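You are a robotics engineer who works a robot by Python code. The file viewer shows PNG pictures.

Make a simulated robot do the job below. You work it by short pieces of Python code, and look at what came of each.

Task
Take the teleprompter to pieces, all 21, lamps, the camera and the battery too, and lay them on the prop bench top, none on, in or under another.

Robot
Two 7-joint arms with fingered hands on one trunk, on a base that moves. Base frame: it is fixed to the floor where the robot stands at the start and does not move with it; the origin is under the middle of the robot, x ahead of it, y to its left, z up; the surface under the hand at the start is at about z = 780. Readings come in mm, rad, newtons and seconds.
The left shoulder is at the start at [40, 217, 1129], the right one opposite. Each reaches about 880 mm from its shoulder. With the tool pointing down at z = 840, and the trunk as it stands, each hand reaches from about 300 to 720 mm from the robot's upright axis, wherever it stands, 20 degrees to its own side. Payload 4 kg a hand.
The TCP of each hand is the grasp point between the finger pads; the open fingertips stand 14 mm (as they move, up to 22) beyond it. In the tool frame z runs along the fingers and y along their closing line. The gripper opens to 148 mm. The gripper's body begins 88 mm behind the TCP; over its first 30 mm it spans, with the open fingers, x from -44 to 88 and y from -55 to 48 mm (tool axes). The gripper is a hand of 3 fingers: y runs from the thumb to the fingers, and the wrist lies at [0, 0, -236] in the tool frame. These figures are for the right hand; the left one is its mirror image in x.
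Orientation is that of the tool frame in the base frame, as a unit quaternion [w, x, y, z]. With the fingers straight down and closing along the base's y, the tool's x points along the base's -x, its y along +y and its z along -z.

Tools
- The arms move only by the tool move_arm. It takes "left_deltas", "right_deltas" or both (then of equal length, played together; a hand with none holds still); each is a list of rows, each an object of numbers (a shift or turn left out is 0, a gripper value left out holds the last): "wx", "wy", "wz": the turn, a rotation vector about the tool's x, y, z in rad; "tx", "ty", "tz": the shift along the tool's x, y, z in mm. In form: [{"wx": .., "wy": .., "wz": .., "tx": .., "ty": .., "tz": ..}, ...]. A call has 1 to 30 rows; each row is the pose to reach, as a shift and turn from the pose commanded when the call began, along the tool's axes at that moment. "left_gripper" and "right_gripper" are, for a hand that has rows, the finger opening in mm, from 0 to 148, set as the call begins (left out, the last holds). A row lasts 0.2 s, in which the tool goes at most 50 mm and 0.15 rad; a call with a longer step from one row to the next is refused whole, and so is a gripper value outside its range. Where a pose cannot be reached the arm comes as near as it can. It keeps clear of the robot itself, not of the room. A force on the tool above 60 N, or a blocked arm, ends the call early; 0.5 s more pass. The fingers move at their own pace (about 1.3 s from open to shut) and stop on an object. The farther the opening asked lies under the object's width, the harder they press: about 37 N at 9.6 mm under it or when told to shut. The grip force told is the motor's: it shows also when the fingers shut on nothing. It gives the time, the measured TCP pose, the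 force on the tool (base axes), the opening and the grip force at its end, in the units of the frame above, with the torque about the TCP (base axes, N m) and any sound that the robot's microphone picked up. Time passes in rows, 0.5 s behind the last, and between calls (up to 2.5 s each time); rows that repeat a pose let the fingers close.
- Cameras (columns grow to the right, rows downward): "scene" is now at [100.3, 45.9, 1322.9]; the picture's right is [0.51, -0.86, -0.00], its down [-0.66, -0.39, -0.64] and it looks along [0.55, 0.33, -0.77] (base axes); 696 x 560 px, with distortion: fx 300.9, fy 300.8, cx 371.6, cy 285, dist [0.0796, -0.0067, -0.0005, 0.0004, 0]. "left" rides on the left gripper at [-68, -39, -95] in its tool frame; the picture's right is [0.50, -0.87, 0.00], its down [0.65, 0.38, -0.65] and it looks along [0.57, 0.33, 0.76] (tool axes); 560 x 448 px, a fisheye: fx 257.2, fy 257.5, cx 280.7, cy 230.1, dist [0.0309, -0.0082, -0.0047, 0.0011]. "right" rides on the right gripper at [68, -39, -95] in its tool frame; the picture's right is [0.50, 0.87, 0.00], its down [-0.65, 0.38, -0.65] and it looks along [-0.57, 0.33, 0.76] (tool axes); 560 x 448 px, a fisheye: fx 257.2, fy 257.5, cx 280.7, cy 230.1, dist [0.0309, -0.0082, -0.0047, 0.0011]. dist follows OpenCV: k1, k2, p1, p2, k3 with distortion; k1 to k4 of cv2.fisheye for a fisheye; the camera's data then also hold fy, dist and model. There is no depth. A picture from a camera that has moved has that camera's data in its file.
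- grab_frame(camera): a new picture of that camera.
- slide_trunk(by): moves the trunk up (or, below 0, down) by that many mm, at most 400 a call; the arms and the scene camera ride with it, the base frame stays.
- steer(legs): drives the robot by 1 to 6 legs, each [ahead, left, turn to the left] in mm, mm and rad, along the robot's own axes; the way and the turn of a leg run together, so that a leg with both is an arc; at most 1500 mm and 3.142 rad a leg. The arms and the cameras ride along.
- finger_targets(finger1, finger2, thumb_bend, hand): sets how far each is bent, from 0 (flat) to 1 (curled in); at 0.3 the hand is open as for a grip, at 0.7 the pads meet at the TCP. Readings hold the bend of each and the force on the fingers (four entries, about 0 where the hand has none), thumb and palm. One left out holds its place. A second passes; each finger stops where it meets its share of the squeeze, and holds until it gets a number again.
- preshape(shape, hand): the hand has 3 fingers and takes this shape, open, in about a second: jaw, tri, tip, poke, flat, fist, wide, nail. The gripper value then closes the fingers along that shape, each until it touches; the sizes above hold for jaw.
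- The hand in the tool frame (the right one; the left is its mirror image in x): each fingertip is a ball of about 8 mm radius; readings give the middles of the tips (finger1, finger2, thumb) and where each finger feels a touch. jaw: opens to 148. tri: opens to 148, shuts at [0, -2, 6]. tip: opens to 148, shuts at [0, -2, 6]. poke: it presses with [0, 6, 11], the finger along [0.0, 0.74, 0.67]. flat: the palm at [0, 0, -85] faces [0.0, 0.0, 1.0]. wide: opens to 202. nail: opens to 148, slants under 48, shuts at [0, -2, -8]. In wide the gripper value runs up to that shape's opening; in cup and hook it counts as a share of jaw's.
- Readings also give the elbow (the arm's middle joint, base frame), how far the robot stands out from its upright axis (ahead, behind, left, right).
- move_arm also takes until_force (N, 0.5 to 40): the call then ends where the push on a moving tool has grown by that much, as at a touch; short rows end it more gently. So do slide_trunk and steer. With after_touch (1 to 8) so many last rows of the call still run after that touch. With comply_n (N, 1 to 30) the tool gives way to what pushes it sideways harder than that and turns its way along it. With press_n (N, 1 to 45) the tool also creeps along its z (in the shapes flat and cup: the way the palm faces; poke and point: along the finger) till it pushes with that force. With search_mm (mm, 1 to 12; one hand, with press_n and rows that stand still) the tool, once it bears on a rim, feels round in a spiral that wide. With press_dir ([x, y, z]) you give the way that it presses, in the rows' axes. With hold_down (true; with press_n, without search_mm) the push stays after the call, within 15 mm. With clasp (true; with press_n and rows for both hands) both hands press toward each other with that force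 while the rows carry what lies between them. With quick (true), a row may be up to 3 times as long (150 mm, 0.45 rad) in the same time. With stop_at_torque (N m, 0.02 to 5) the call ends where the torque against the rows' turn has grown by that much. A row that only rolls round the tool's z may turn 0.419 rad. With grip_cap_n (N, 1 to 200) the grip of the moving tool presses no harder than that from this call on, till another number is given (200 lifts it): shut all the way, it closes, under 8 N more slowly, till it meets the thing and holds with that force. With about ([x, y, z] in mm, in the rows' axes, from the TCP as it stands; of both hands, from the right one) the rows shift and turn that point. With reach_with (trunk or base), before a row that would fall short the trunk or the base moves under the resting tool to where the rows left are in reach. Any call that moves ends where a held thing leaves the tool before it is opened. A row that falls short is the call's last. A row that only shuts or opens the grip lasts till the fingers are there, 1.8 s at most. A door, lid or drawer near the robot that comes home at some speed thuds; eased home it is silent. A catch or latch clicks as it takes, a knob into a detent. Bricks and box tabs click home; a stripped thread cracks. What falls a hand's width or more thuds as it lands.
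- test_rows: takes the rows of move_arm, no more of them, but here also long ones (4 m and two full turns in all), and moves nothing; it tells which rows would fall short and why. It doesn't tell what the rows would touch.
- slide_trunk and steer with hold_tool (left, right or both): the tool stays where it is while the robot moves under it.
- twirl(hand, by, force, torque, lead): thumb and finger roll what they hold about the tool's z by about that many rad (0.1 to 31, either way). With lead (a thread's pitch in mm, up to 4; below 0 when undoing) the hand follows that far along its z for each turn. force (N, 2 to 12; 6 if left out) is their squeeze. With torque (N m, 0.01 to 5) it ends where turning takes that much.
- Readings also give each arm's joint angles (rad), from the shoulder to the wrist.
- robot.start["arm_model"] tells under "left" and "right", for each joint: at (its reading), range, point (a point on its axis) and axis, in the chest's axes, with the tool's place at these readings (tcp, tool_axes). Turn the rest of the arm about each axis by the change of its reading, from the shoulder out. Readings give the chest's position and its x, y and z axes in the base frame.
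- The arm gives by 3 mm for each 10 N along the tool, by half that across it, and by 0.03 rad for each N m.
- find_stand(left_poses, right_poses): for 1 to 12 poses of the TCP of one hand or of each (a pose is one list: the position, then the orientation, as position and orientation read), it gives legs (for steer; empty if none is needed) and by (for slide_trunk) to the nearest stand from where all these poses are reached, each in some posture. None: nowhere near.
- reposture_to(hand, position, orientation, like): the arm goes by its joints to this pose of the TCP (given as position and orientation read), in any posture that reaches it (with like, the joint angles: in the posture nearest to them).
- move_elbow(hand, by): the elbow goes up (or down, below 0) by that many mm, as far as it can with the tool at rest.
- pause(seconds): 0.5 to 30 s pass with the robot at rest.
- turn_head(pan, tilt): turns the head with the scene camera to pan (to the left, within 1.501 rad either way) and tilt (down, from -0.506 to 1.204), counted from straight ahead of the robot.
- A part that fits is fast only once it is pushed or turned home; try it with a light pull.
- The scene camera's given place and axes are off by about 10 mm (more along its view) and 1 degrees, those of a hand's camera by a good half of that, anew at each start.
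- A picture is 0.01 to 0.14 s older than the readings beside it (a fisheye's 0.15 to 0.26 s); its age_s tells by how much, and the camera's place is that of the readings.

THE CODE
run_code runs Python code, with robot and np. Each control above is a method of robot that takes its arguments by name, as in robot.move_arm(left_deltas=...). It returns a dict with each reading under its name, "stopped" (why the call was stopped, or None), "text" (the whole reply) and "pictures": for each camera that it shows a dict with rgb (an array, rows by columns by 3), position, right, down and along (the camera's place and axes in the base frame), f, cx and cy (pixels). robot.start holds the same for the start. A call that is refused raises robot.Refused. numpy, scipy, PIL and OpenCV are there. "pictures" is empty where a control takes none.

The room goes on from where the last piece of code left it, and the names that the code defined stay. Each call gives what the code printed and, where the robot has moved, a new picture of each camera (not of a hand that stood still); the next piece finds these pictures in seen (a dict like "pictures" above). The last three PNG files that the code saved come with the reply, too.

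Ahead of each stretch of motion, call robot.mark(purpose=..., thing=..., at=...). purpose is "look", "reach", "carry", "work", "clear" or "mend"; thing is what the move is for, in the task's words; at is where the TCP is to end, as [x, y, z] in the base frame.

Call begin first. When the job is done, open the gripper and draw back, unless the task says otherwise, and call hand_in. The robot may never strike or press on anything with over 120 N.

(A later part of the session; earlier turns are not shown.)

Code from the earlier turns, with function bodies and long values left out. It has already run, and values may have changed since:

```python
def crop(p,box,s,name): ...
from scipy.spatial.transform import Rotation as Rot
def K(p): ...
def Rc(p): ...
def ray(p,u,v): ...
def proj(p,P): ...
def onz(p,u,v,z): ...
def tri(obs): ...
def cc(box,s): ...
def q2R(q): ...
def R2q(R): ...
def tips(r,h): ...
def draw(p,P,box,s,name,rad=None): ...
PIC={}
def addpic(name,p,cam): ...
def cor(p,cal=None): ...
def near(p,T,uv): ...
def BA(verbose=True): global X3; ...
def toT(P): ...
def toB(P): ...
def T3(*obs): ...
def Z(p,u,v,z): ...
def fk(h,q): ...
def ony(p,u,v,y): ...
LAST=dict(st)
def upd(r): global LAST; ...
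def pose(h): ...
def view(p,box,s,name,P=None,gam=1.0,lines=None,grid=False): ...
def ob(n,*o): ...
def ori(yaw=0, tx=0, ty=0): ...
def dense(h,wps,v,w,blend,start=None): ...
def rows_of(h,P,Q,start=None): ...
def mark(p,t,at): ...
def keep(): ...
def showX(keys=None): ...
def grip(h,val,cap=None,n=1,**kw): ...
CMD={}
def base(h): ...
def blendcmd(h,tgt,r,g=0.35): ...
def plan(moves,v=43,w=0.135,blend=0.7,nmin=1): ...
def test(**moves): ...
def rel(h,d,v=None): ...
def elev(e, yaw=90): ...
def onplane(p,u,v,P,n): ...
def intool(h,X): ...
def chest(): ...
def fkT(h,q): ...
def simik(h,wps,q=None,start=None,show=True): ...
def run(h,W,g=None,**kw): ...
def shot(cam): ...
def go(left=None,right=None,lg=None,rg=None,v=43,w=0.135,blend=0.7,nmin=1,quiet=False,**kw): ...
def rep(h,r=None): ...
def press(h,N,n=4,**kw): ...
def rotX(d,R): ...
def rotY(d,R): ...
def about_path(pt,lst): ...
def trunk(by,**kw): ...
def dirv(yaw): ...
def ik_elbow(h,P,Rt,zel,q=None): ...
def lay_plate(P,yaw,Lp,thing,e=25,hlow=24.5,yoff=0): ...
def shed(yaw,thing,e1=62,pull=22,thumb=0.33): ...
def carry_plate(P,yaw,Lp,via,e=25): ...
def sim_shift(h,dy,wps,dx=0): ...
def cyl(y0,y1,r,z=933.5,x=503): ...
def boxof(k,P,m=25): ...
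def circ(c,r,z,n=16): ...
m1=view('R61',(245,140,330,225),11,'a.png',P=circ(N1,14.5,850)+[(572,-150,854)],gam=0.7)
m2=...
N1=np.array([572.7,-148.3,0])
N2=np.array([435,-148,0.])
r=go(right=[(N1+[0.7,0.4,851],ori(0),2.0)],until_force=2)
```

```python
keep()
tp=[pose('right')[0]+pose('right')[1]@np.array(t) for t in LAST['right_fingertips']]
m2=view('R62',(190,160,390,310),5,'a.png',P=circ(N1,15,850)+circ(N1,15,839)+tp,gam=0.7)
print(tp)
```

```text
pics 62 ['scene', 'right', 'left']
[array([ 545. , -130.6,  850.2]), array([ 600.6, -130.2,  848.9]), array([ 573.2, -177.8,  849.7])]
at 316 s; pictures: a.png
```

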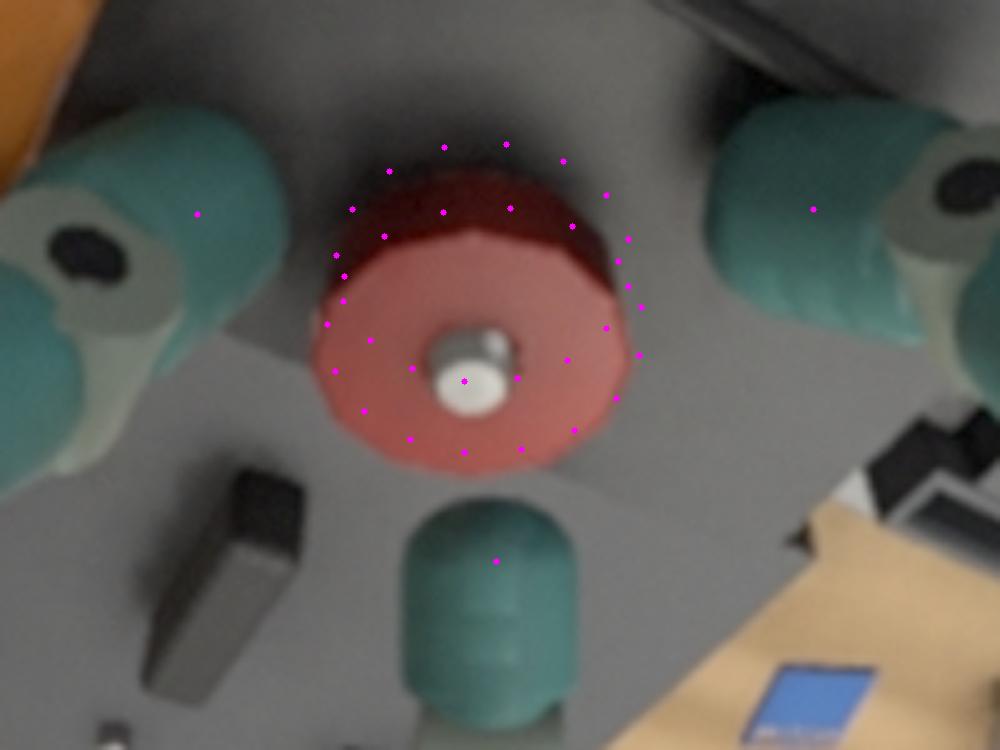

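```python
print(T3(('R61',*m1(457,495)),('R62',*m2(472,350))))
print(T3(('R61',*m1(460,533)),('R62',*m2(471,388))))
for z in (850,852,854): print(z,Z('R62',*m2(472,350),z), np.linalg.norm(Z('R62',*m2(313,355),z)-Z('R62',*m2(632,355),z)))
# thickness: near side
A=Z('R62',*m2(476,232),852); 
for z in (838,840,842,844): print(z,Z('R62',*m2(478,170),z),A)
```

```text
(array([ 570.8, -150.2,  854.7]), [0.6, 0.6])
(array([ 569.3, -151.2,  861.9]), [0.7, 0.7])
850 [ 574.5 -148.7  850. ] 30.65216415418001
852 [ 573.  -149.6  852. ] 30.00091381683653
854 [ 571.6 -150.5  854. ] 29.349663479492943
838 [ 563.2 -154.5  838. ] [ 561.4 -156.   852. ]
840 [ 562.1 -155.2  840. ] [ 561.4 -156.   852. ]
842 [ 561.1 -155.8  842. ] [ 561.4 -156.   852. ]
844 [ 560.  -156.5  844. ] [ 561.4 -156.   852. ]
at 316 s; pictures: none, as the robot has not moved
```

```python
mark('work','far nut',(573,-149.5,875))
P=(np.array([573.2,-150.3,855.7]),ori(0))
r=go(right=[P],rg=0,nmin=5,grip_cap_n=14); print(r['right_fingertips'])
```

```text
right p [ 573.9 -149.5  855. ] z [0.0, 0.0, -1.0] F [ 2.3 -0.7  0.1] T [-0.01, 0.0, -0.01] open 21.2 grip 9.9 stop 
   elbow [ 315.1 -253.4 1139.6] q [1.65, 0.93, -1.81, 1.44, -2.01, 1.67, 1.56] ff [8.7, 8.2, 0.0, 0.0, 8.3, 0.0] t 317.9 out [597.0, 276.0, 602.0, 563.0]
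   >> right_touch: [[12.8, 8.5, 5.3], [-10.4, 6.7, 5.2], [0.5, -14.6, 4.6]]
[[14.7, 9.9, 5.3], [-13.1, 6.7, 4.8], [0.1, -15.7, 4.2]]
at 318 s; pictures: scene, right
```

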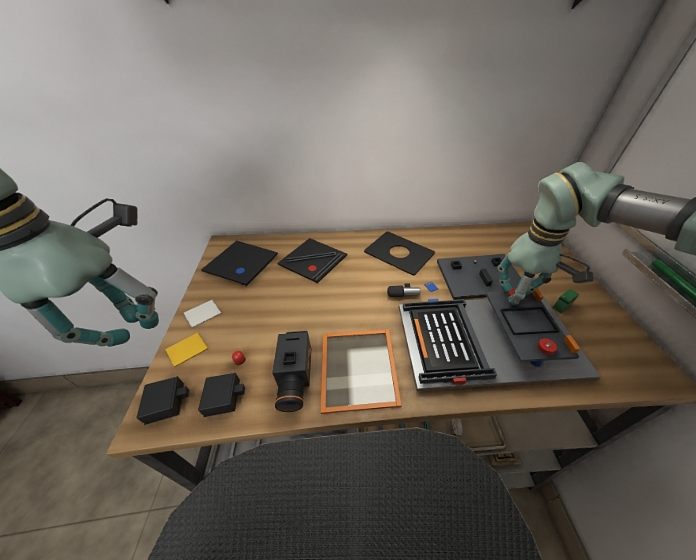

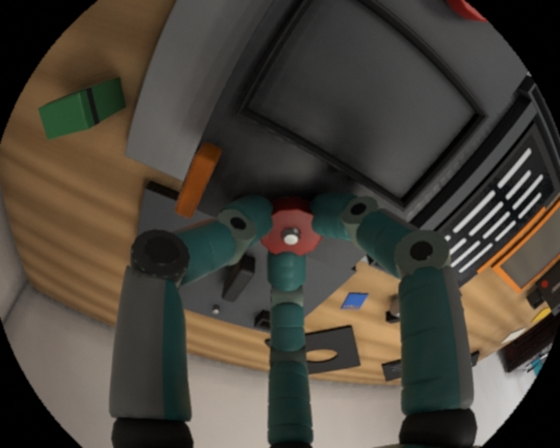

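```python
keep()
r=go(right=[rel('right',[-0.5,0,14],1.5)],until_force=6); print(r['right_fingertips'])
```

```text
pics 63 ['scene', 'right', 'left']
right p [ 574.1 -149.8  855.2] z [-0.0, 0.0, -1.0] F [ 2.1 -0.4 -0.3] T [0.02, -0.04, 0.04] open 21.2 grip 14.2 stop stopped in row 6 (right hand): the force on the tool changed by as much as was asked; the commanded pose now l
   elbow [ 315.1 -253.4 1139.6] q [1.64, 0.93, -1.81, 1.44, -2.01, 1.67, 1.56] ff [12.3, 11.0, 0.0, 0.1, 11.4, 0.0] t 319.7 out [598.0, 276.0, 602.0, 563.0]
   >> right_touch: [[13.4, 9.5, 5.3], [-10.1, 6.2, 4.5], [-0.1, -13.9, 5.4]]
[[14.7, 9.9, 5.3], [-14.3, 6.2, 5.4], [0.1, -15.7, 4.2]]
at 320 s; pictures: scene
```

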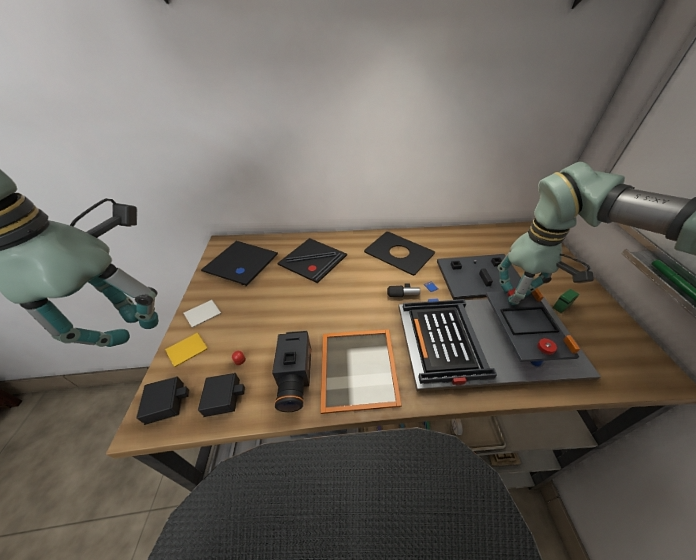

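```python
keep(); shot('right')
mark('work','far nut',(573,-149.5,858))
r=upd(robot.twirl(hand='right',by=-6.3,force=10,lead=-2.0)); CMD['right']=pose('right'); rep('right'); print([l for l in r['text'].split('\n') if not l.startswith(('left_','chest','head','robot x','trunk'))])
```

```text
pics 64 ['scene', 'right', 'left']
right p [ 571.7 -150.2  857.5] z [0.0, 0.0, -1.0] F [-0.5 -0.  -1. ] T [-0.05, -0.02, 0.03] open 31.1 grip 0.1 stop 
   elbow [ 312.1 -250.5 1156.1] q [1.74, 0.92, -1.97, 1.45, -1.9, 1.57, -1.56] ff [0.6, 0.6, 0.1, 0.0, 0.4, 0.1] t 352.9 out [634.0, 276.0, 601.0, 564.0]
   >> right_touch: [[12.2, 5.9, 5.4], [-12.9, 6.3, 5.2], [-1.0, -14.8, 5.5]]
['time_s: 352.9', 'right_position: [589.9, 37.9, 857.5]', 'right_orientation: [-0.002, 0.986, 0.165, 0.002]', 'right_force: [0.4, -0.5, -1.2]', 'right_mean force: [-0.49, -0.21, -1.03]', 'right_torque: [-0.04, -0.03, 0.03]', 'right_opening: 31.1', 'right_gripper_force: 0.1', 'right_shape: tip', 'right_bend: [0.63, 0.63, 0.62]', 'right_finger forces: [0.6, 0.6, 0.1, 0.0, 0.4, 0.1]', 'right_fingertips: [[18.6, 11.8, 5.5], [-19.2, 10.1, 3.9], [-0.8, -22.5, 4.9]]', 'right_touch: [[12.2, 5.9, 5.4], [-12.9, 6.3, 5.2], [-1.0, -14.8, 5.5]]', 'right_joint angles: [1.744, 0.918, -1.969, 1.449, -1.897, 1.573, -1.557]', 'right_elbow: [375.2, -139.2, 1156.1]', 'stands out: [634.0, 276.0, 601.0, 564.0]', 'fingers rolled: -6.301', 'strokes: 4']
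at 353 s; pictures: scene, right
```

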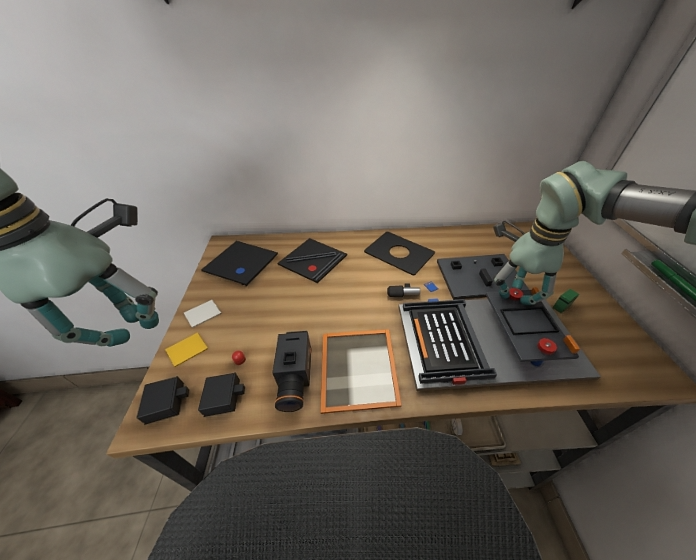

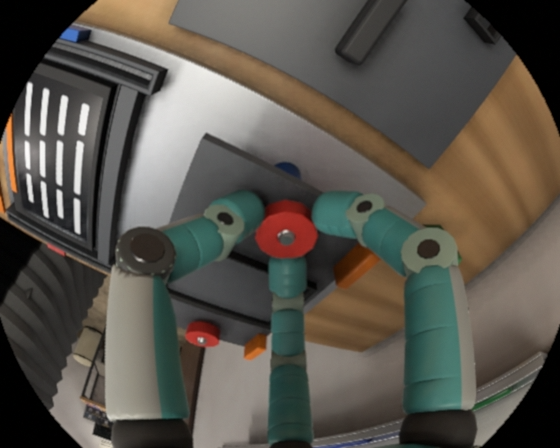

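```python
keep()
m1=view('R65',(245,190,330,275),11,'a.png',gam=0.7)
m2=view('R64',(245,190,330,275),11,'b.png',gam=0.7)
m3=view('R65',(165,300,250,365),11,'c.png',gam=0.7)
print(np.round(pose('right')[1],2))
```

```text
pics 65 ['scene', 'right', 'left']
[[ 1.  0.  0.]
 [ 0. -1.  0.]
 [ 0. -0. -1.]]
at 353 s; pictures: a.png, b.png, c.png
```

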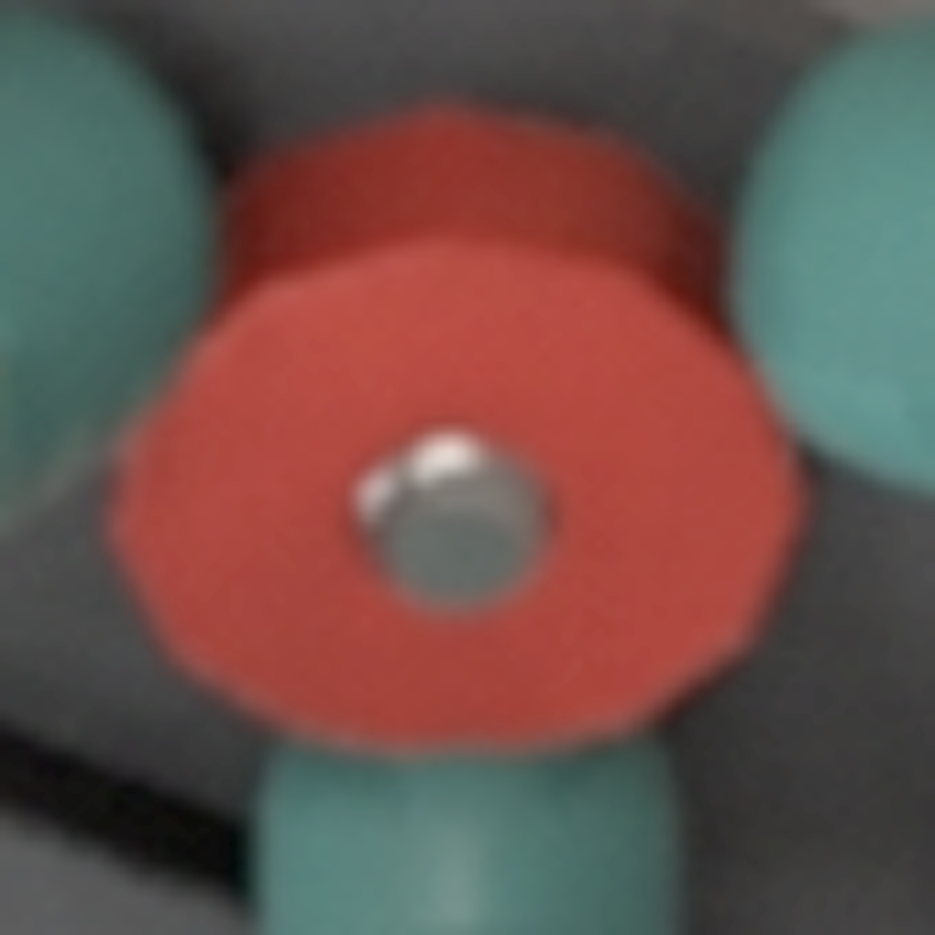

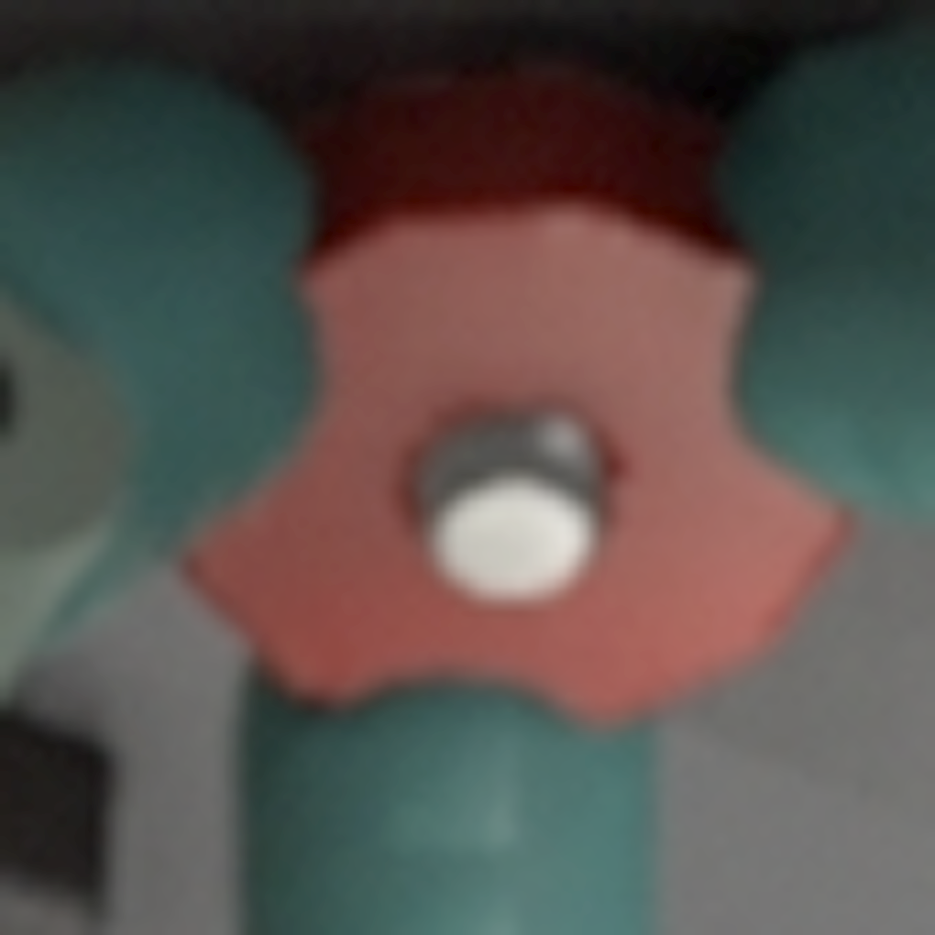

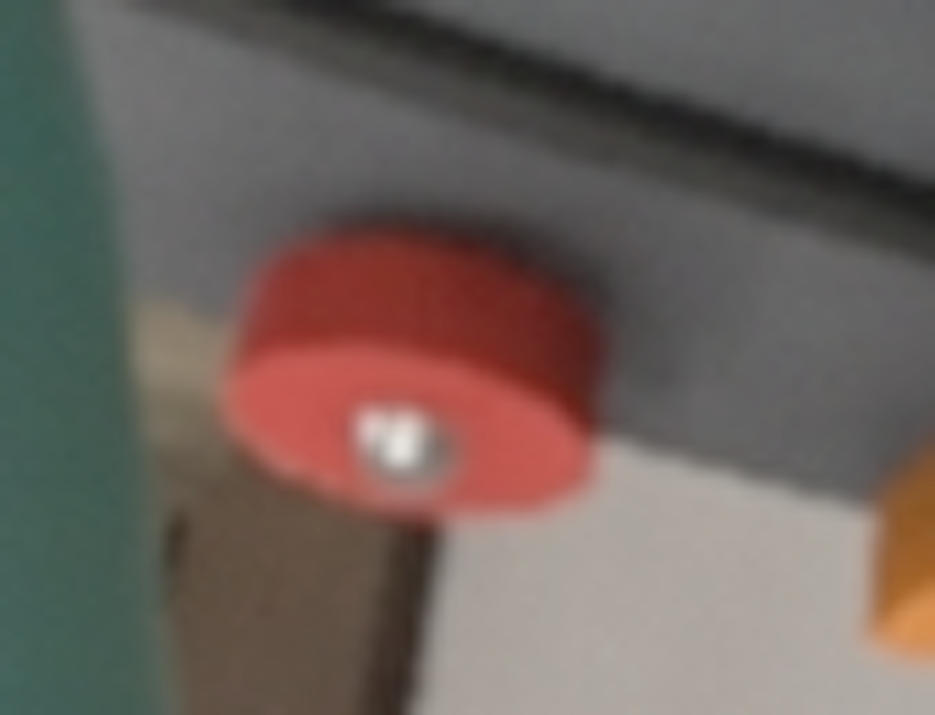

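```python
for z in (852,853.3,855): print(Z('R65',*m1(457,500),z))
def yawof(h):
    R=base(h)[1]; return np.degrees(np.arctan2(-R[0,1],R[1,1]))
def roll(h,P,dyaw,g,still,cap=None,lift=0,**kw):
    # shift to P (T frame) in the still rows, then roll by dyaw deg (ccw from above)
    p,R=base(h); d=R.T@(np.array(P,float)-p); n=int(np.ceil(abs(np.radians(dyaw))/0.415))
    s=dict(tx=float(d[0]),ty=float(d[1]),tz=float(d[2]))
    rows=[dict(s) for _ in range(still)]+[dict(s,wz=float(-np.radians(dyaw)*(i+1)/n)) for i in range(n)]
    if lift: rows.append(dict(rows[-1],tz=s['tz']-lift))
    a={h+'_deltas':rows,h+'_gripper':float(g)}
    if cap: a['grip_cap_n']=cap
    r=upd(robot.move_arm(**a,**kw))
    CMD[h]=(np.array(P,float)-lift*R[:,2],R@Rot.from_rotvec([0,0,-np.radians(dyaw)]).as_matrix()) if not r['stopped'] else pose(h)
    return r
def brief(h,tag=''):
    r=LAST; print(tag,'p',pose(h)[0],'F',toT(r.get(h+'_mean force',r[h+'_force'])),'Tz %.3f'%r[h+'_torque'][2],'open',r[h+'_opening'],'g',r[h+'_gripper_force'],'q',np.round(r[h+'_joint angles'],2).tolist(),'t',r['time_s'],r['stopped'],[l for l in r['text'].split('\n') if l.startswith(h+'_touch') or any(w in l.lower() for w in ('sound','heard','click','thud','short','left the','slip'))])
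print(yawof('right'))
C=np.array([572.6,-149.9,856.7])
r=roll('right',C,-240,38,2); brief('right','back')
r=roll('right',C,300,0,4,cap=9,lift=3); brief('right','turn')
```

```text
[ 571.1 -150.6  852. ]
[ 572.1 -150.   853.3]
[ 573.4 -149.2  855. ]
-179.39954516506234
back p [ 574.7 -149.1  857.1] F [-1.4 -0.5 -0.2] Tz 0.000 open 38.7 g 0.0 q [1.48, 0.94, -1.52, 1.44, -2.21, 1.85, 2.52] t 356.1 None []
turn p [ 574.2 -151.5  857.6] F [ 2.2 -2.4 -2.5] Tz -0.020 open 28.0 g 8.6 q [1.79, 0.91, -2.04, 1.45, -1.85, 1.54, -2.59] t 361.1 None ['right_touch: [[11.0, 6.1, 5.0], [-11.7, 5.5, 4.8], [1.0, -16.8, 4.7]]']
at 361 s; pictures: scene, right
```

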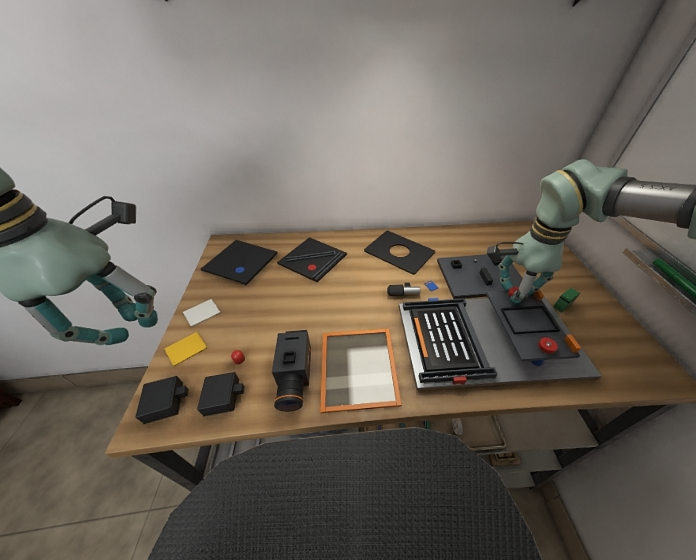

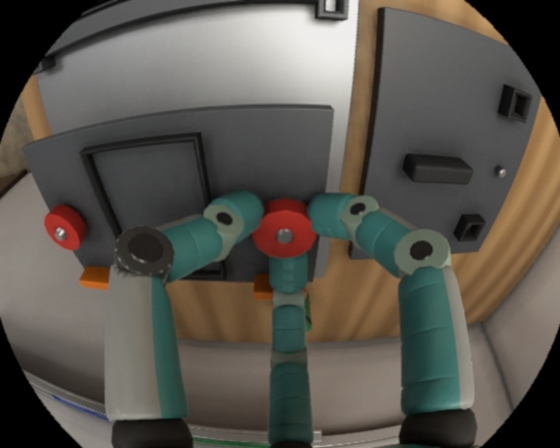

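```python
keep()
m1=view('R66',(245,190,330,275),11,'a.png',gam=0.7)
m2=view('S66',(495,275,575,365),11,'b.png',P=[(572.7,-149.5,854),(435,-148,854)],gam=0.7)
```

```text
pics 66 ['scene', 'right', 'left']
at 361 s; pictures: a.png, b.png
```

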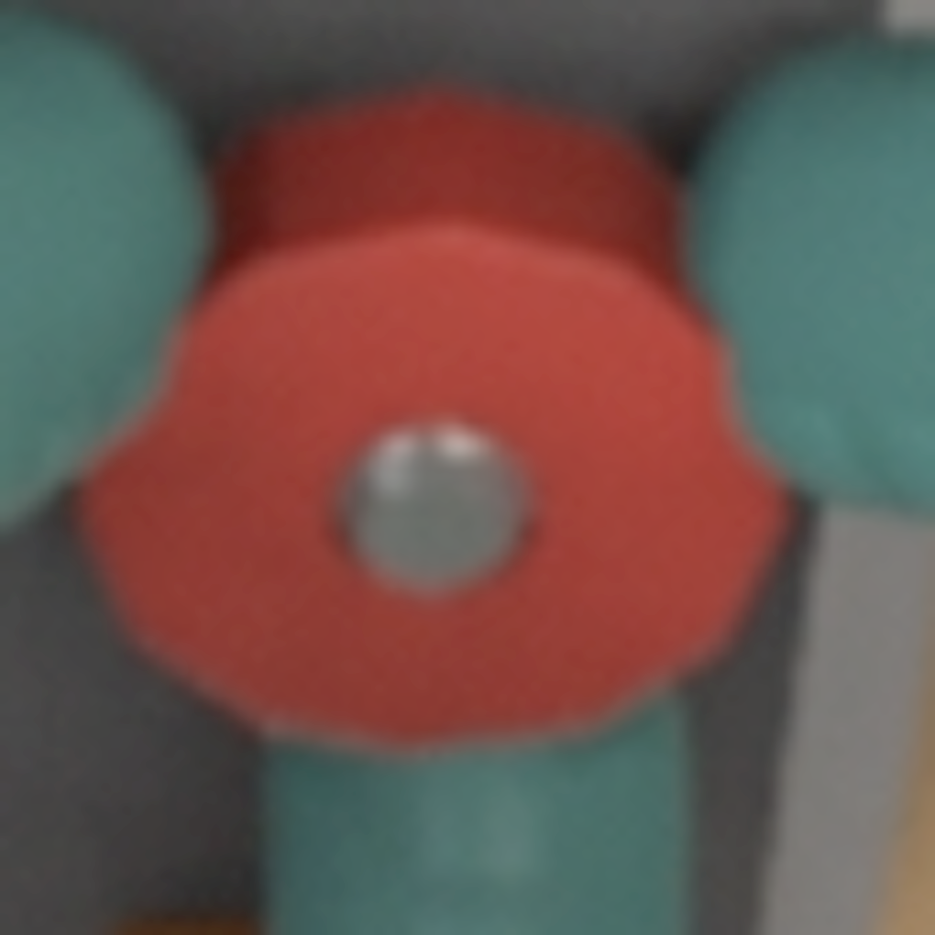

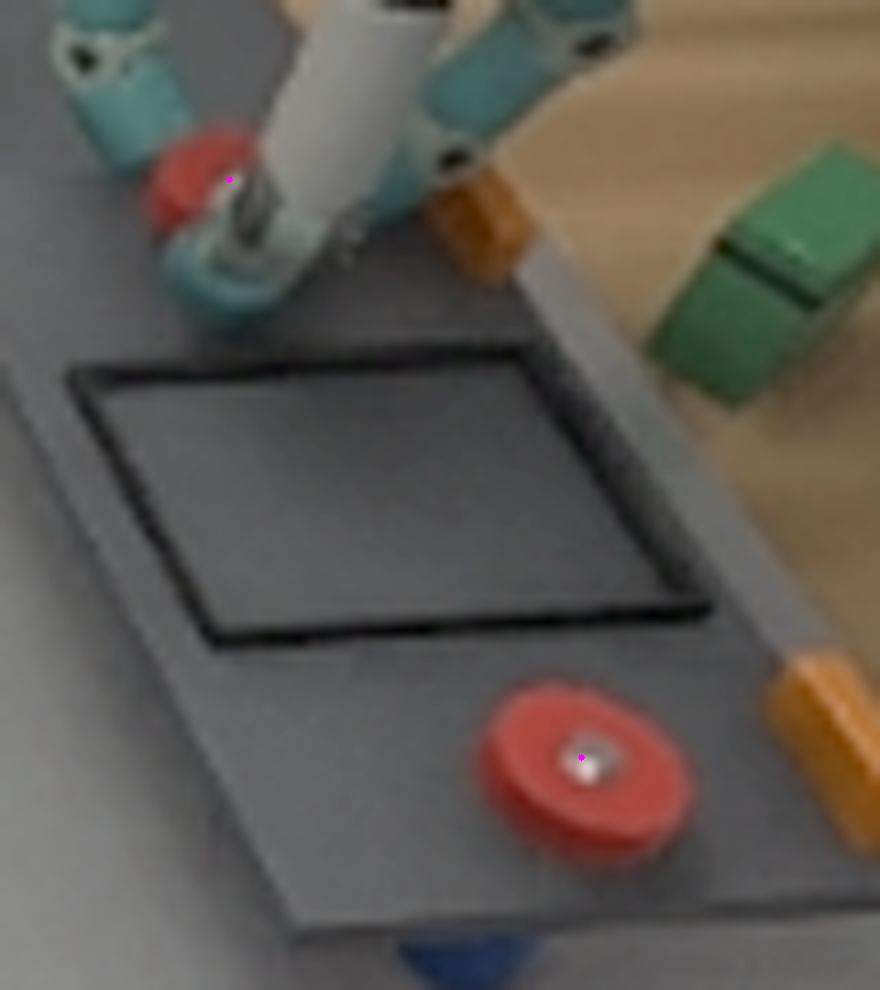

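```python
def strokes(C,n,dy=300,rise=1.04,g=38):
    for i in range(n):
        C=C+[0,0,rise]
        r=roll('right',C,-dy,g,2); brief('right','back')
        if r['stopped']: break
        r=roll('right',C,dy,0,4,cap=9,lift=3); brief('right','turn %.1f'%(C[2]+3))
        F=r.get('right_mean force',r['right_force'])
        if r['stopped'] or F[2]>-1.3: print('free?'); break
    return C
C=strokes(C,3)
```

```text
back p [ 573.6 -150.2  856.9] F [-0.1 -0.9  0.9] Tz 0.000 open 37.7 g 0.0 q [1.48, 0.94, -1.53, 1.44, -2.2, 1.85, 2.52] t 364.8 None []
turn 860.7 p [ 572.7 -151.2  859.1] F [-0.9 -2.8 -4.1] Tz 0.010 open 25.6 g 9.1 q [1.82, 0.9, -2.07, 1.45, -1.82, 1.52, -2.59] t 369.3 None ['right_touch: [[13.8, 6.4, 6.4], [-11.8, 6.7, 5.1], [-0.5, -16.1, 6.1]]']
back p [ 573.2 -149.8  857.9] F [-0.4 -0.2  0.6] Tz -0.030 open 39.1 g 0.1 q [1.49, 0.94, -1.54, 1.44, -2.2, 1.85, 2.52] t 373.0 None []
turn 861.8 p [ 574.1 -151.8  859. ] F [-3.1 -0.7 -3.8] Tz -0.040 open 26.5 g 9.1 q [1.78, 0.91, -2.03, 1.44, -1.85, 1.54, -2.6] t 377.7 None ['right_touch: [[12.0, 7.5, 5.2], [-11.6, 8.3, 5.2], [2.2, -17.1, 5.4]]']
back p [ 571.9 -150.1  858.7] F [ 0.5 -0.4  0.3] Tz -0.030 open 36.5 g 0.1 q [1.44, 0.94, -1.47, 1.45, -2.25, 1.88, 2.5] t 381.4 None []
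turn 862.8 p [ 573.5 -150.9  860.2] F [-1.7 -1.6 -2.7] Tz -0.020 open 23.7 g 9.1 q [1.8, 0.9, -2.05, 1.44, -1.83, 1.54, -2.61] t 386.3 None ['right_touch: [[13.0, 4.9, 6.1], [-11.8, 5.8, 6.2], [-0.6, -16.2, 5.1]]']
at 386 s; pictures: scene, right
```

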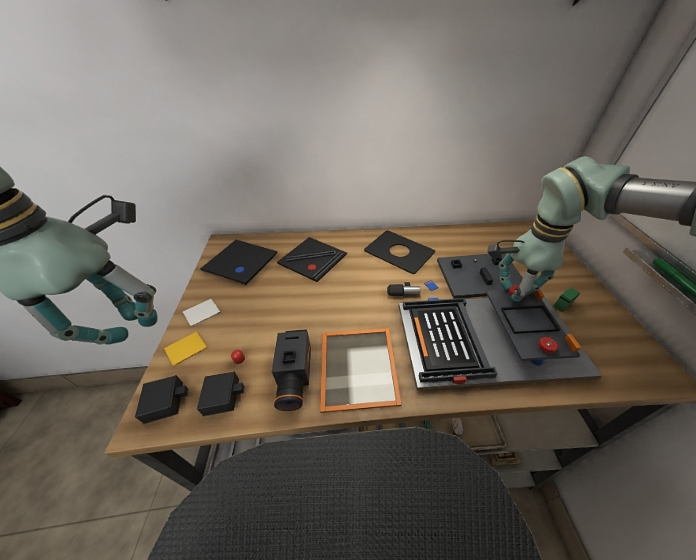

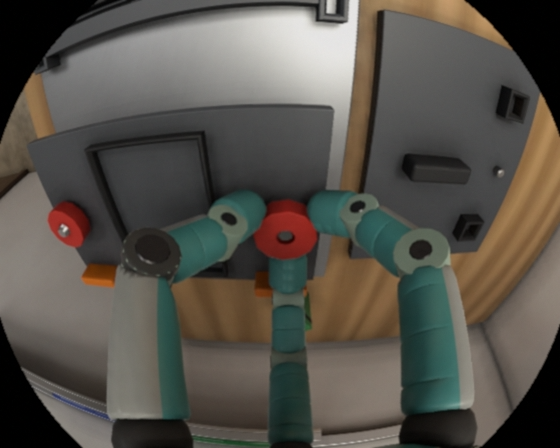

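```python
keep()
m1=view('R67',(245,190,330,275),11,'a.png',gam=0.7)
```

```text
pics 67 ['scene', 'right', 'left']
at 386 s; pictures: a.png
```

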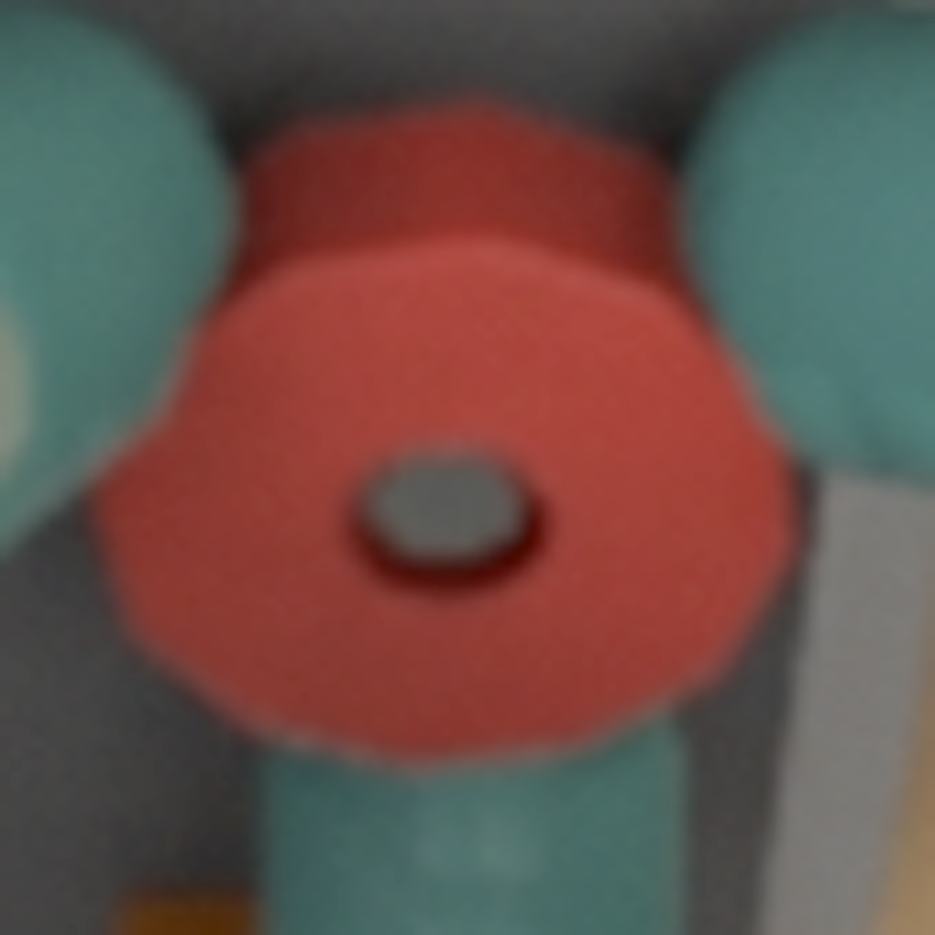

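```python
C=strokes(C,4,rise=1.25)
```

```text
back p [ 573.2 -149.9  861.7] F [-0.2 -0.3 -0.2] Tz 0.030 open 38.1 g 0.0 q [1.47, 0.94, -1.5, 1.45, -2.23, 1.88, 2.51] t 390.0 None []
turn 864.1 p [ 572.8 -151.4  863.5] F [-0.1 -0.9  1.1] Tz 0.030 open 27.0 g 6.3 q [1.8, 0.9, -2.03, 1.44, -1.85, 1.56, -2.61] t 394.7 None ['right_touch: [[11.8, 6.2, 5.6], [-11.0, 6.2, 5.9], [-1.8, -16.6, 5.7]]']
free?
at 395 s; pictures: scene, right
```

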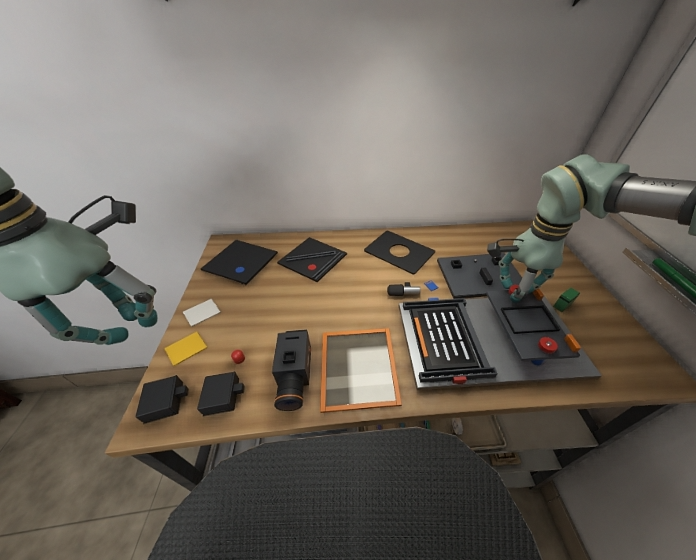

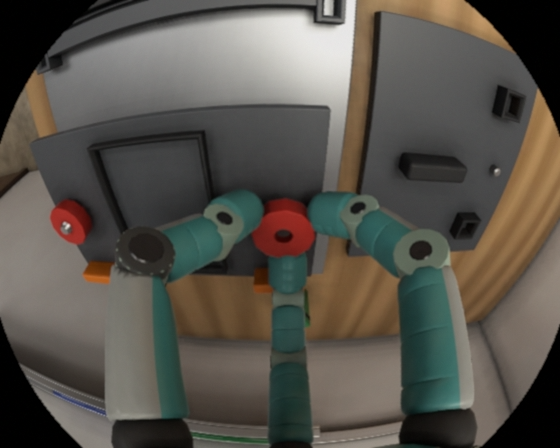

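```python
keep()
mark('carry','far nut',(470,-295,795))
r=go(right=[rel('right',[0,0,18],2.5)],until_force=4.5,rg=0,grip_cap_n=10)
```

```text
pics 68 ['scene', 'right', 'left']
right p [ 573.  -150.   879.9] z [-0.0, 0.0, -1.0] F [-0.6 -0.9  0.2] T [0.02, 0.0, 0.0] open 26.6 grip 6.6 stop 
   elbow [ 312.1 -249.4 1178. ] q [1.84, 0.9, -2.03, 1.45, -1.85, 1.6, -2.62] ff [6.9, 5.4, 0.1, 0.1, 6.1, 0.0] t 397.0 out [598.0, 276.0, 601.0, 562.0]
   >> right_touch: [[11.8, 5.7, 6.2], [-10.9, 6.4, 5.4], [-0.5, -16.7, 5.0]]
at 397 s; pictures: scene, right
```

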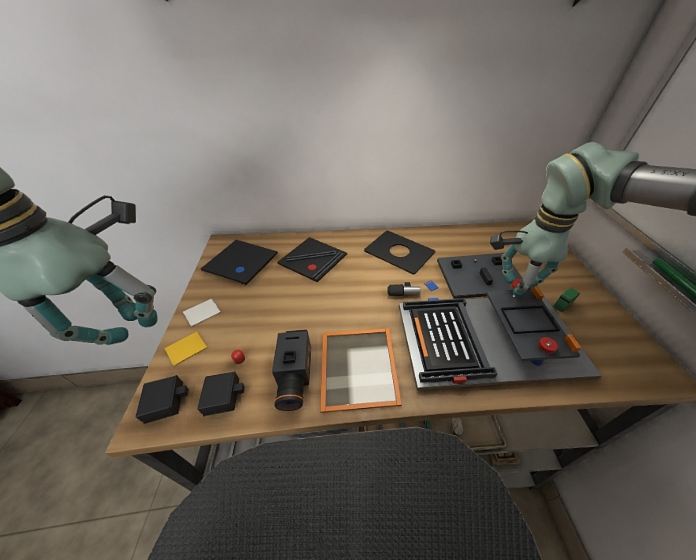

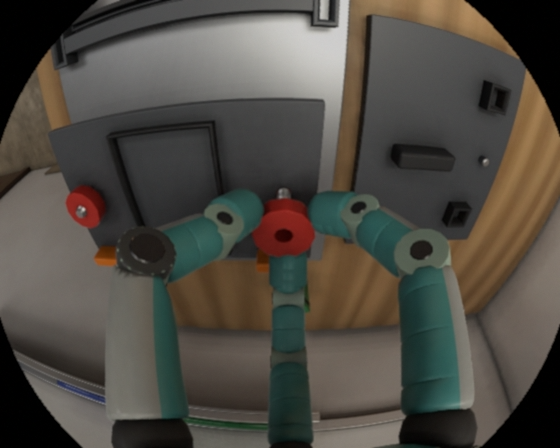

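```python
keep()
PN=np.array([472,-297,0.])
W=[((540,-200,895),ori(210)),(PN+[0,0,875],ori(155)),(PN+[0,0,803],ori(150),25)]
simik('right',W)
mark('carry','far nut',PN+[0,0,795])
r=run('right',W)
r=go(right=[(PN+[0,0,790],ori(150),2.0)],until_force=2)
```

```text
pics 69 ['scene', 'right', 'left']
err 0.0 q [1.69, 1.26, -2.02, 1.49, -1.93, 1.47, -1.28] margin [1.09, 1.28, 0.53, 0.99, 0.87, 1.16, 0.37] elbow [ 207.8 -319.2 1126.6] minY -322 minZ 1127
17 rows: ['every row is in reach']
right p [ 471.8 -294.9  804.8] z [-0.0, -0.0, -1.0] F [-0.3 -0.4 -0.4] T [0.02, -0.03, 0.02] open 26.8 grip 7.3 stop 
   elbow [ 206.3 -317.3 1128.4] q [1.69, 1.28, -2.01, 1.5, -1.94, 1.48, -1.27] ff [6.5, 5.2, 0.1, 0.0, 6.0, 0.0] t 400.9 out [549.0, 276.0, 600.0, 625.0]
   >> right_touch: [[11.2, 5.9, 6.4], [-11.9, 6.4, 6.0], [-0.3, -17.0, 4.8]]
right p [ 473.3 -299.   795. ] z [-0.0, -0.0, -1.0] F [-0.1  0.3 -1. ] T [-0.01, -0.04, -0.03] open 26.7 grip 7.6 stop stopped in row 7 (right hand): the force on the tool changed by as much as was asked; the commanded pose now l
   elbow [ 207.2 -316.7 1126.8] q [1.66, 1.27, -2.01, 1.48, -1.93, 1.45, -1.27] ff [7.4, 6.6, 0.1, 0.0, 6.9, 0.1] t 402.9 out [550.0, 276.0, 600.0, 625.0]
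   >> right_touch: [[11.8, 4.6, 5.7], [-10.3, 6.1, 5.7], [-1.0, -16.7, 5.1]]
at 403 s; pictures: scene, right
```

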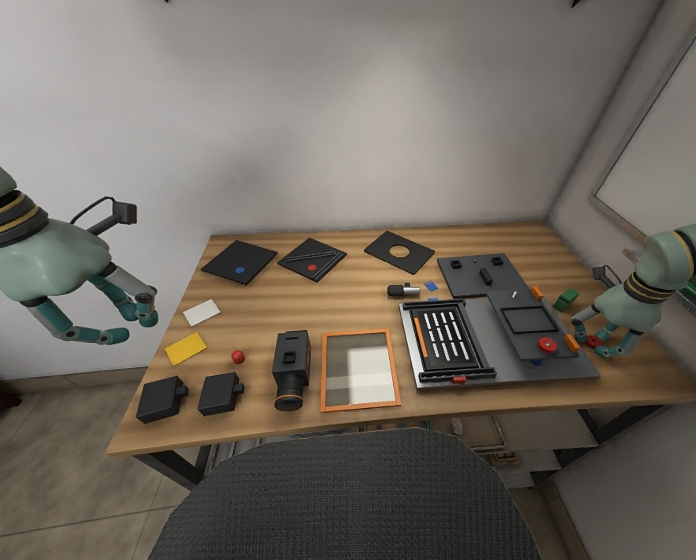

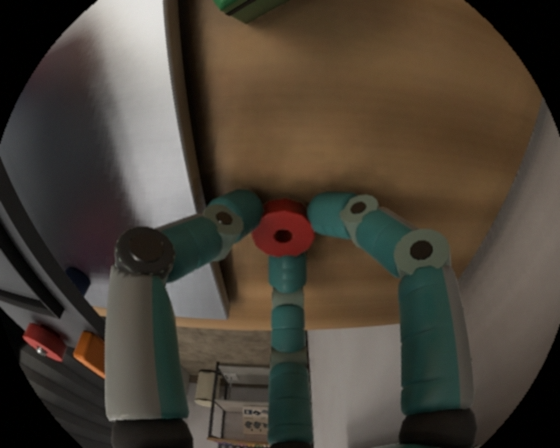

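```python
keep()
mark('clear','far nut',PN+[0,0,880])
r=grip('right',44,n=2)
W=[(PN+[1,0,840],ori(150)),(PN+[-5,25,892],ori(140)),(N2+[0,-20,900],ori(70)),(N2+[0,-1,885],ori(60))]
simik('right',W)
mark('reach','near nut',N2+[0,0,855.5])
r=run('right',W)
```

```text
pics 70 ['scene', 'right', 'left']
right p [ 473.3 -297.9  794.8] z [-0.0, -0.0, -1.0] F [-0.  -0.   0.1] T [0.02, -0.01, 0.02] open 43.3 grip 0.0 stop 
   elbow [ 207.2 -316.7 1126.8] q [1.66, 1.27, -2.0, 1.49, -1.93, 1.45, -1.27] ff [0.2, 0.0, 0.1, 0.1, 0.0, 0.0] t 404.3 out [550.0, 276.0, 601.0, 625.0]
   tips [[26.1, 15.2, 6.9], [-25.8, 14.6, 6.4], [-0.6, -29.9, 5.8]]
err 0.0 q [1.75, 1.25, -1.81, 2.02, -2.11, 1.79, 0.72] margin [1.08, 1.26, 0.56, 0.49, 0.75, 1.04, 1.73] elbow [ 213.4 -317.3 1144.7] minY -325 minZ 1125
15 rows: ['every row is in reach']
right p [ 435.6 -146.9  886.2] z [-0.0, -0.0, -1.0] F [ 0.1 -0.3  0.9] T [0.0, 0.0, 0.03] open 43.5 grip 0.0 stop 
   elbow [ 208.2 -315.9 1142.1] q [1.74, 1.26, -1.79, 2.03, -2.12, 1.81, 0.72] ff [0.0, 0.0, 0.0, 0.1, 0.0, 0.0] t 407.8 out [497.0, 276.0, 601.0, 627.0]
at 408 s; pictures: scene, right
```

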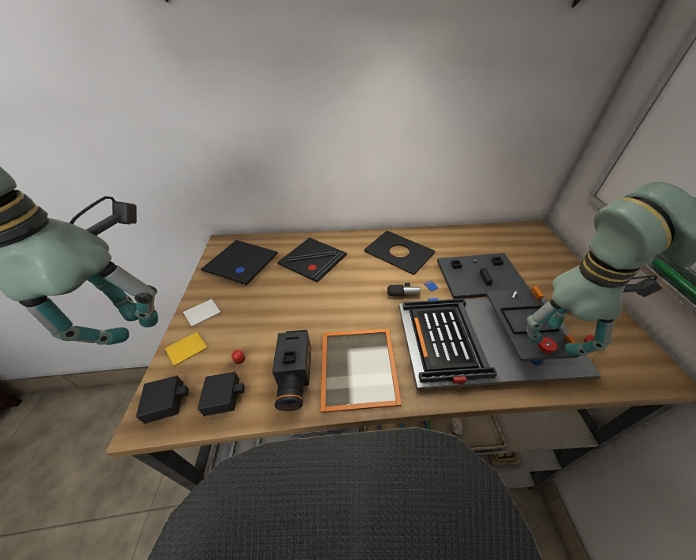

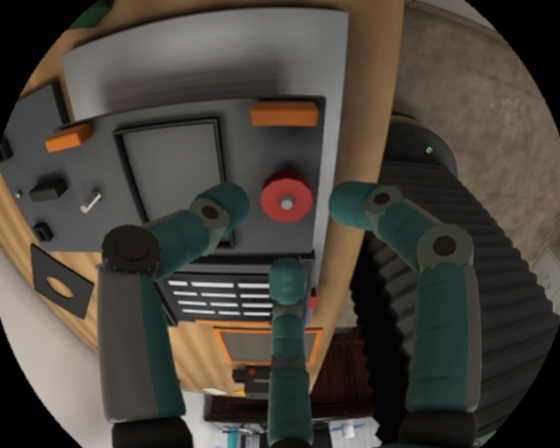

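```python
keep()
m1=view('R71',(245,155,330,240),11,'a.png',P=circ(N2,15,852),gam=0.7)
```

```text
pics 71 ['scene', 'right', 'left']
at 408 s; pictures: a.png
```

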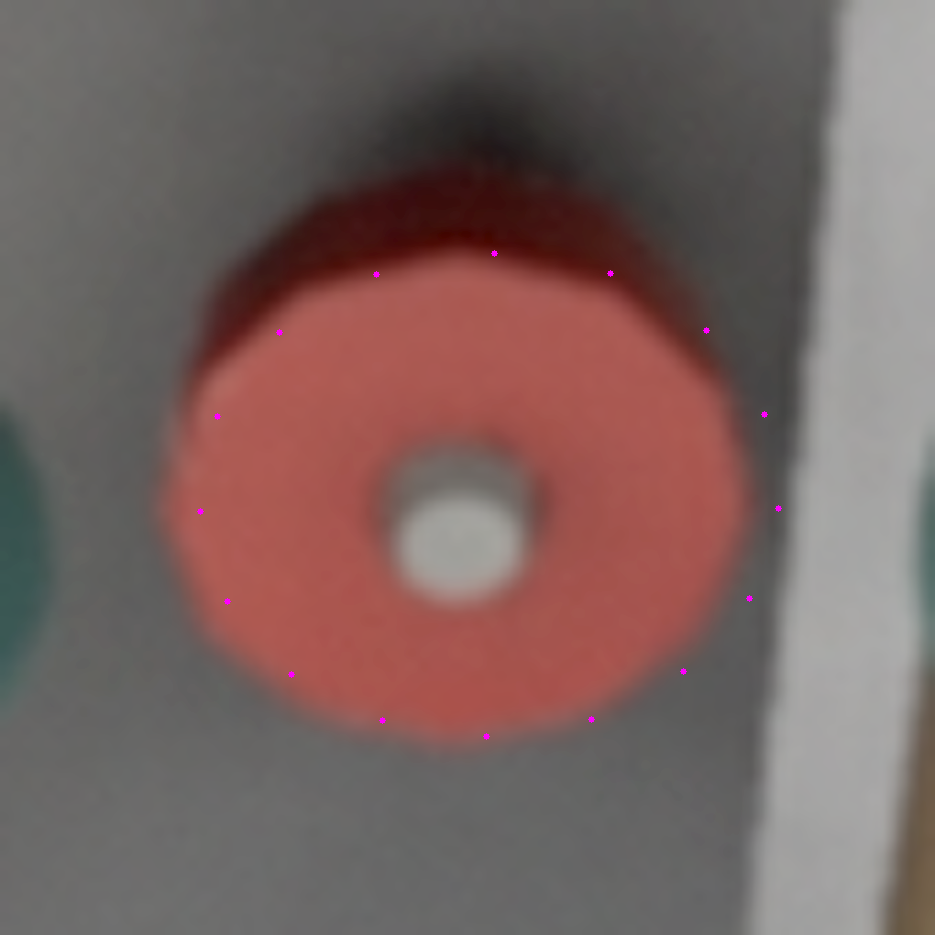

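```python
C=np.array([436.6,-148.6,855.8])
r=run('right',[(C+[0,0,8],ori(60),12),(C,ori(60),4)],until_force=4)
mark('work','near nut',C+[0,0,8])
r=roll('right',C,190,0,5,cap=12); brief('right','turn')
```

```text
6 rows: ['every row is in reach']
right p [ 437.4 -149.5  855.8] z [-0.0, -0.0, -1.0] F [ 0.1 -0.6 -0.2] T [0.01, -0.0, 0.0] open 43.5 grip 0.0 stop 
   elbow [ 210.7 -317.7 1135.1] q [1.67, 1.26, -1.8, 2.02, -2.13, 1.73, 0.75] ff [0.0, 0.1, 0.1, 0.0, 0.1, 0.0] t 409.8 out [497.0, 276.0, 601.0, 626.0]
turn p [ 435.  -150.   856.6] F [-3.3 -3.3  1.8] Tz -0.020 open 24.8 g 12.1 q [1.91, 1.23, -2.12, 2.02, -2.03, 1.57, -2.5] t 413.9 None ['right_touch: [[12.5, 6.1, 5.5], [-12.8, 6.0, 5.8], [0.3, -14.0, 5.0]]']
at 414 s; pictures: scene, right
```

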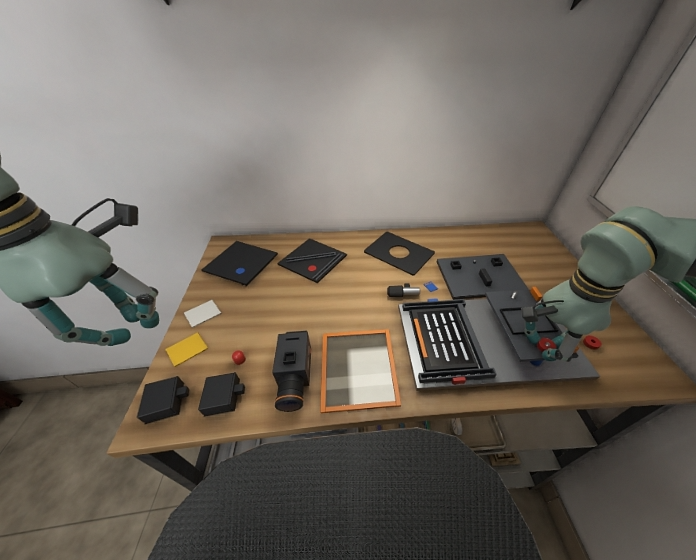

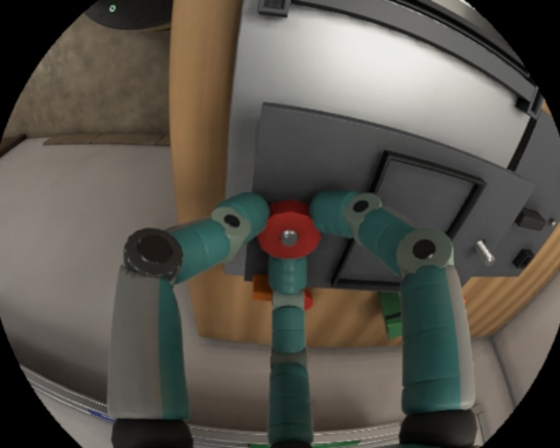

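```python
keep()
C=np.array([435.8,-149.4,855.4])
for i in range(3):
    C=C+[0,0,1.2]
    r=roll('right',C,-300,38,2); brief('right','back'); assert not r['stopped']
    r=roll('right',C,300,0,4,cap=9); brief('right','turn'); assert not r['stopped']
```

```text
pics 72 ['scene', 'right', 'left']
back p [ 434.9 -150.5  856.7] F [-0.3 -0.1 -0.5] Tz 0.020 open 37.2 g 0.0 q [1.5, 1.27, -1.6, 2.02, -2.2, 1.8, 2.63] t 417.6 None []
turn p [ 435.9 -149.8  858.8] F [0.3 1.2 1. ] Tz -0.010 open 24.8 g 6.1 q [1.86, 1.23, -2.07, 2.02, -2.05, 1.58, -2.5] t 422.3 None ['right_touch: [[12.8, 8.7, 6.0], [-11.4, 6.5, 5.8], [-1.5, -13.9, 5.9]]']
back p [ 435.2 -148.9  857.7] F [1.2 0.2 0.2] Tz 0.010 open 36.9 g 0.0 q [1.36, 1.26, -1.46, 2.02, -2.25, 1.83, 2.62] t 425.9 None []
turn p [ 434.9 -149.1  857.8] F [-2.5 -0.1  2.4] Tz -0.040 open 23.5 g 8.9 q [1.81, 1.24, -2.02, 2.01, -2.07, 1.59, -2.51] t 430.6 None ['right_touch: [[13.3, 6.7, 5.1], [-11.8, 8.1, 5.9], [2.3, -14.1, 6.3]]']
back p [ 435.3 -151.1  860.2] F [0.9 0.2 0. ] Tz 0.010 open 37.3 g 0.1 q [1.37, 1.26, -1.48, 2.02, -2.24, 1.83, 2.62] t 434.2 None []
turn p [ 435.8 -151.2  860.5] F [-0.3 -1.1  0.7] Tz -0.040 open 25.1 g 6.6 q [1.73, 1.24, -1.95, 2.01, -2.1, 1.6, -2.51] t 438.9 None ['right_touch: [[14.5, 6.7, 5.0], [-12.4, 5.8, 6.2], [0.7, -13.9, 5.9]]']
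at 439 s; pictures: scene, right
```

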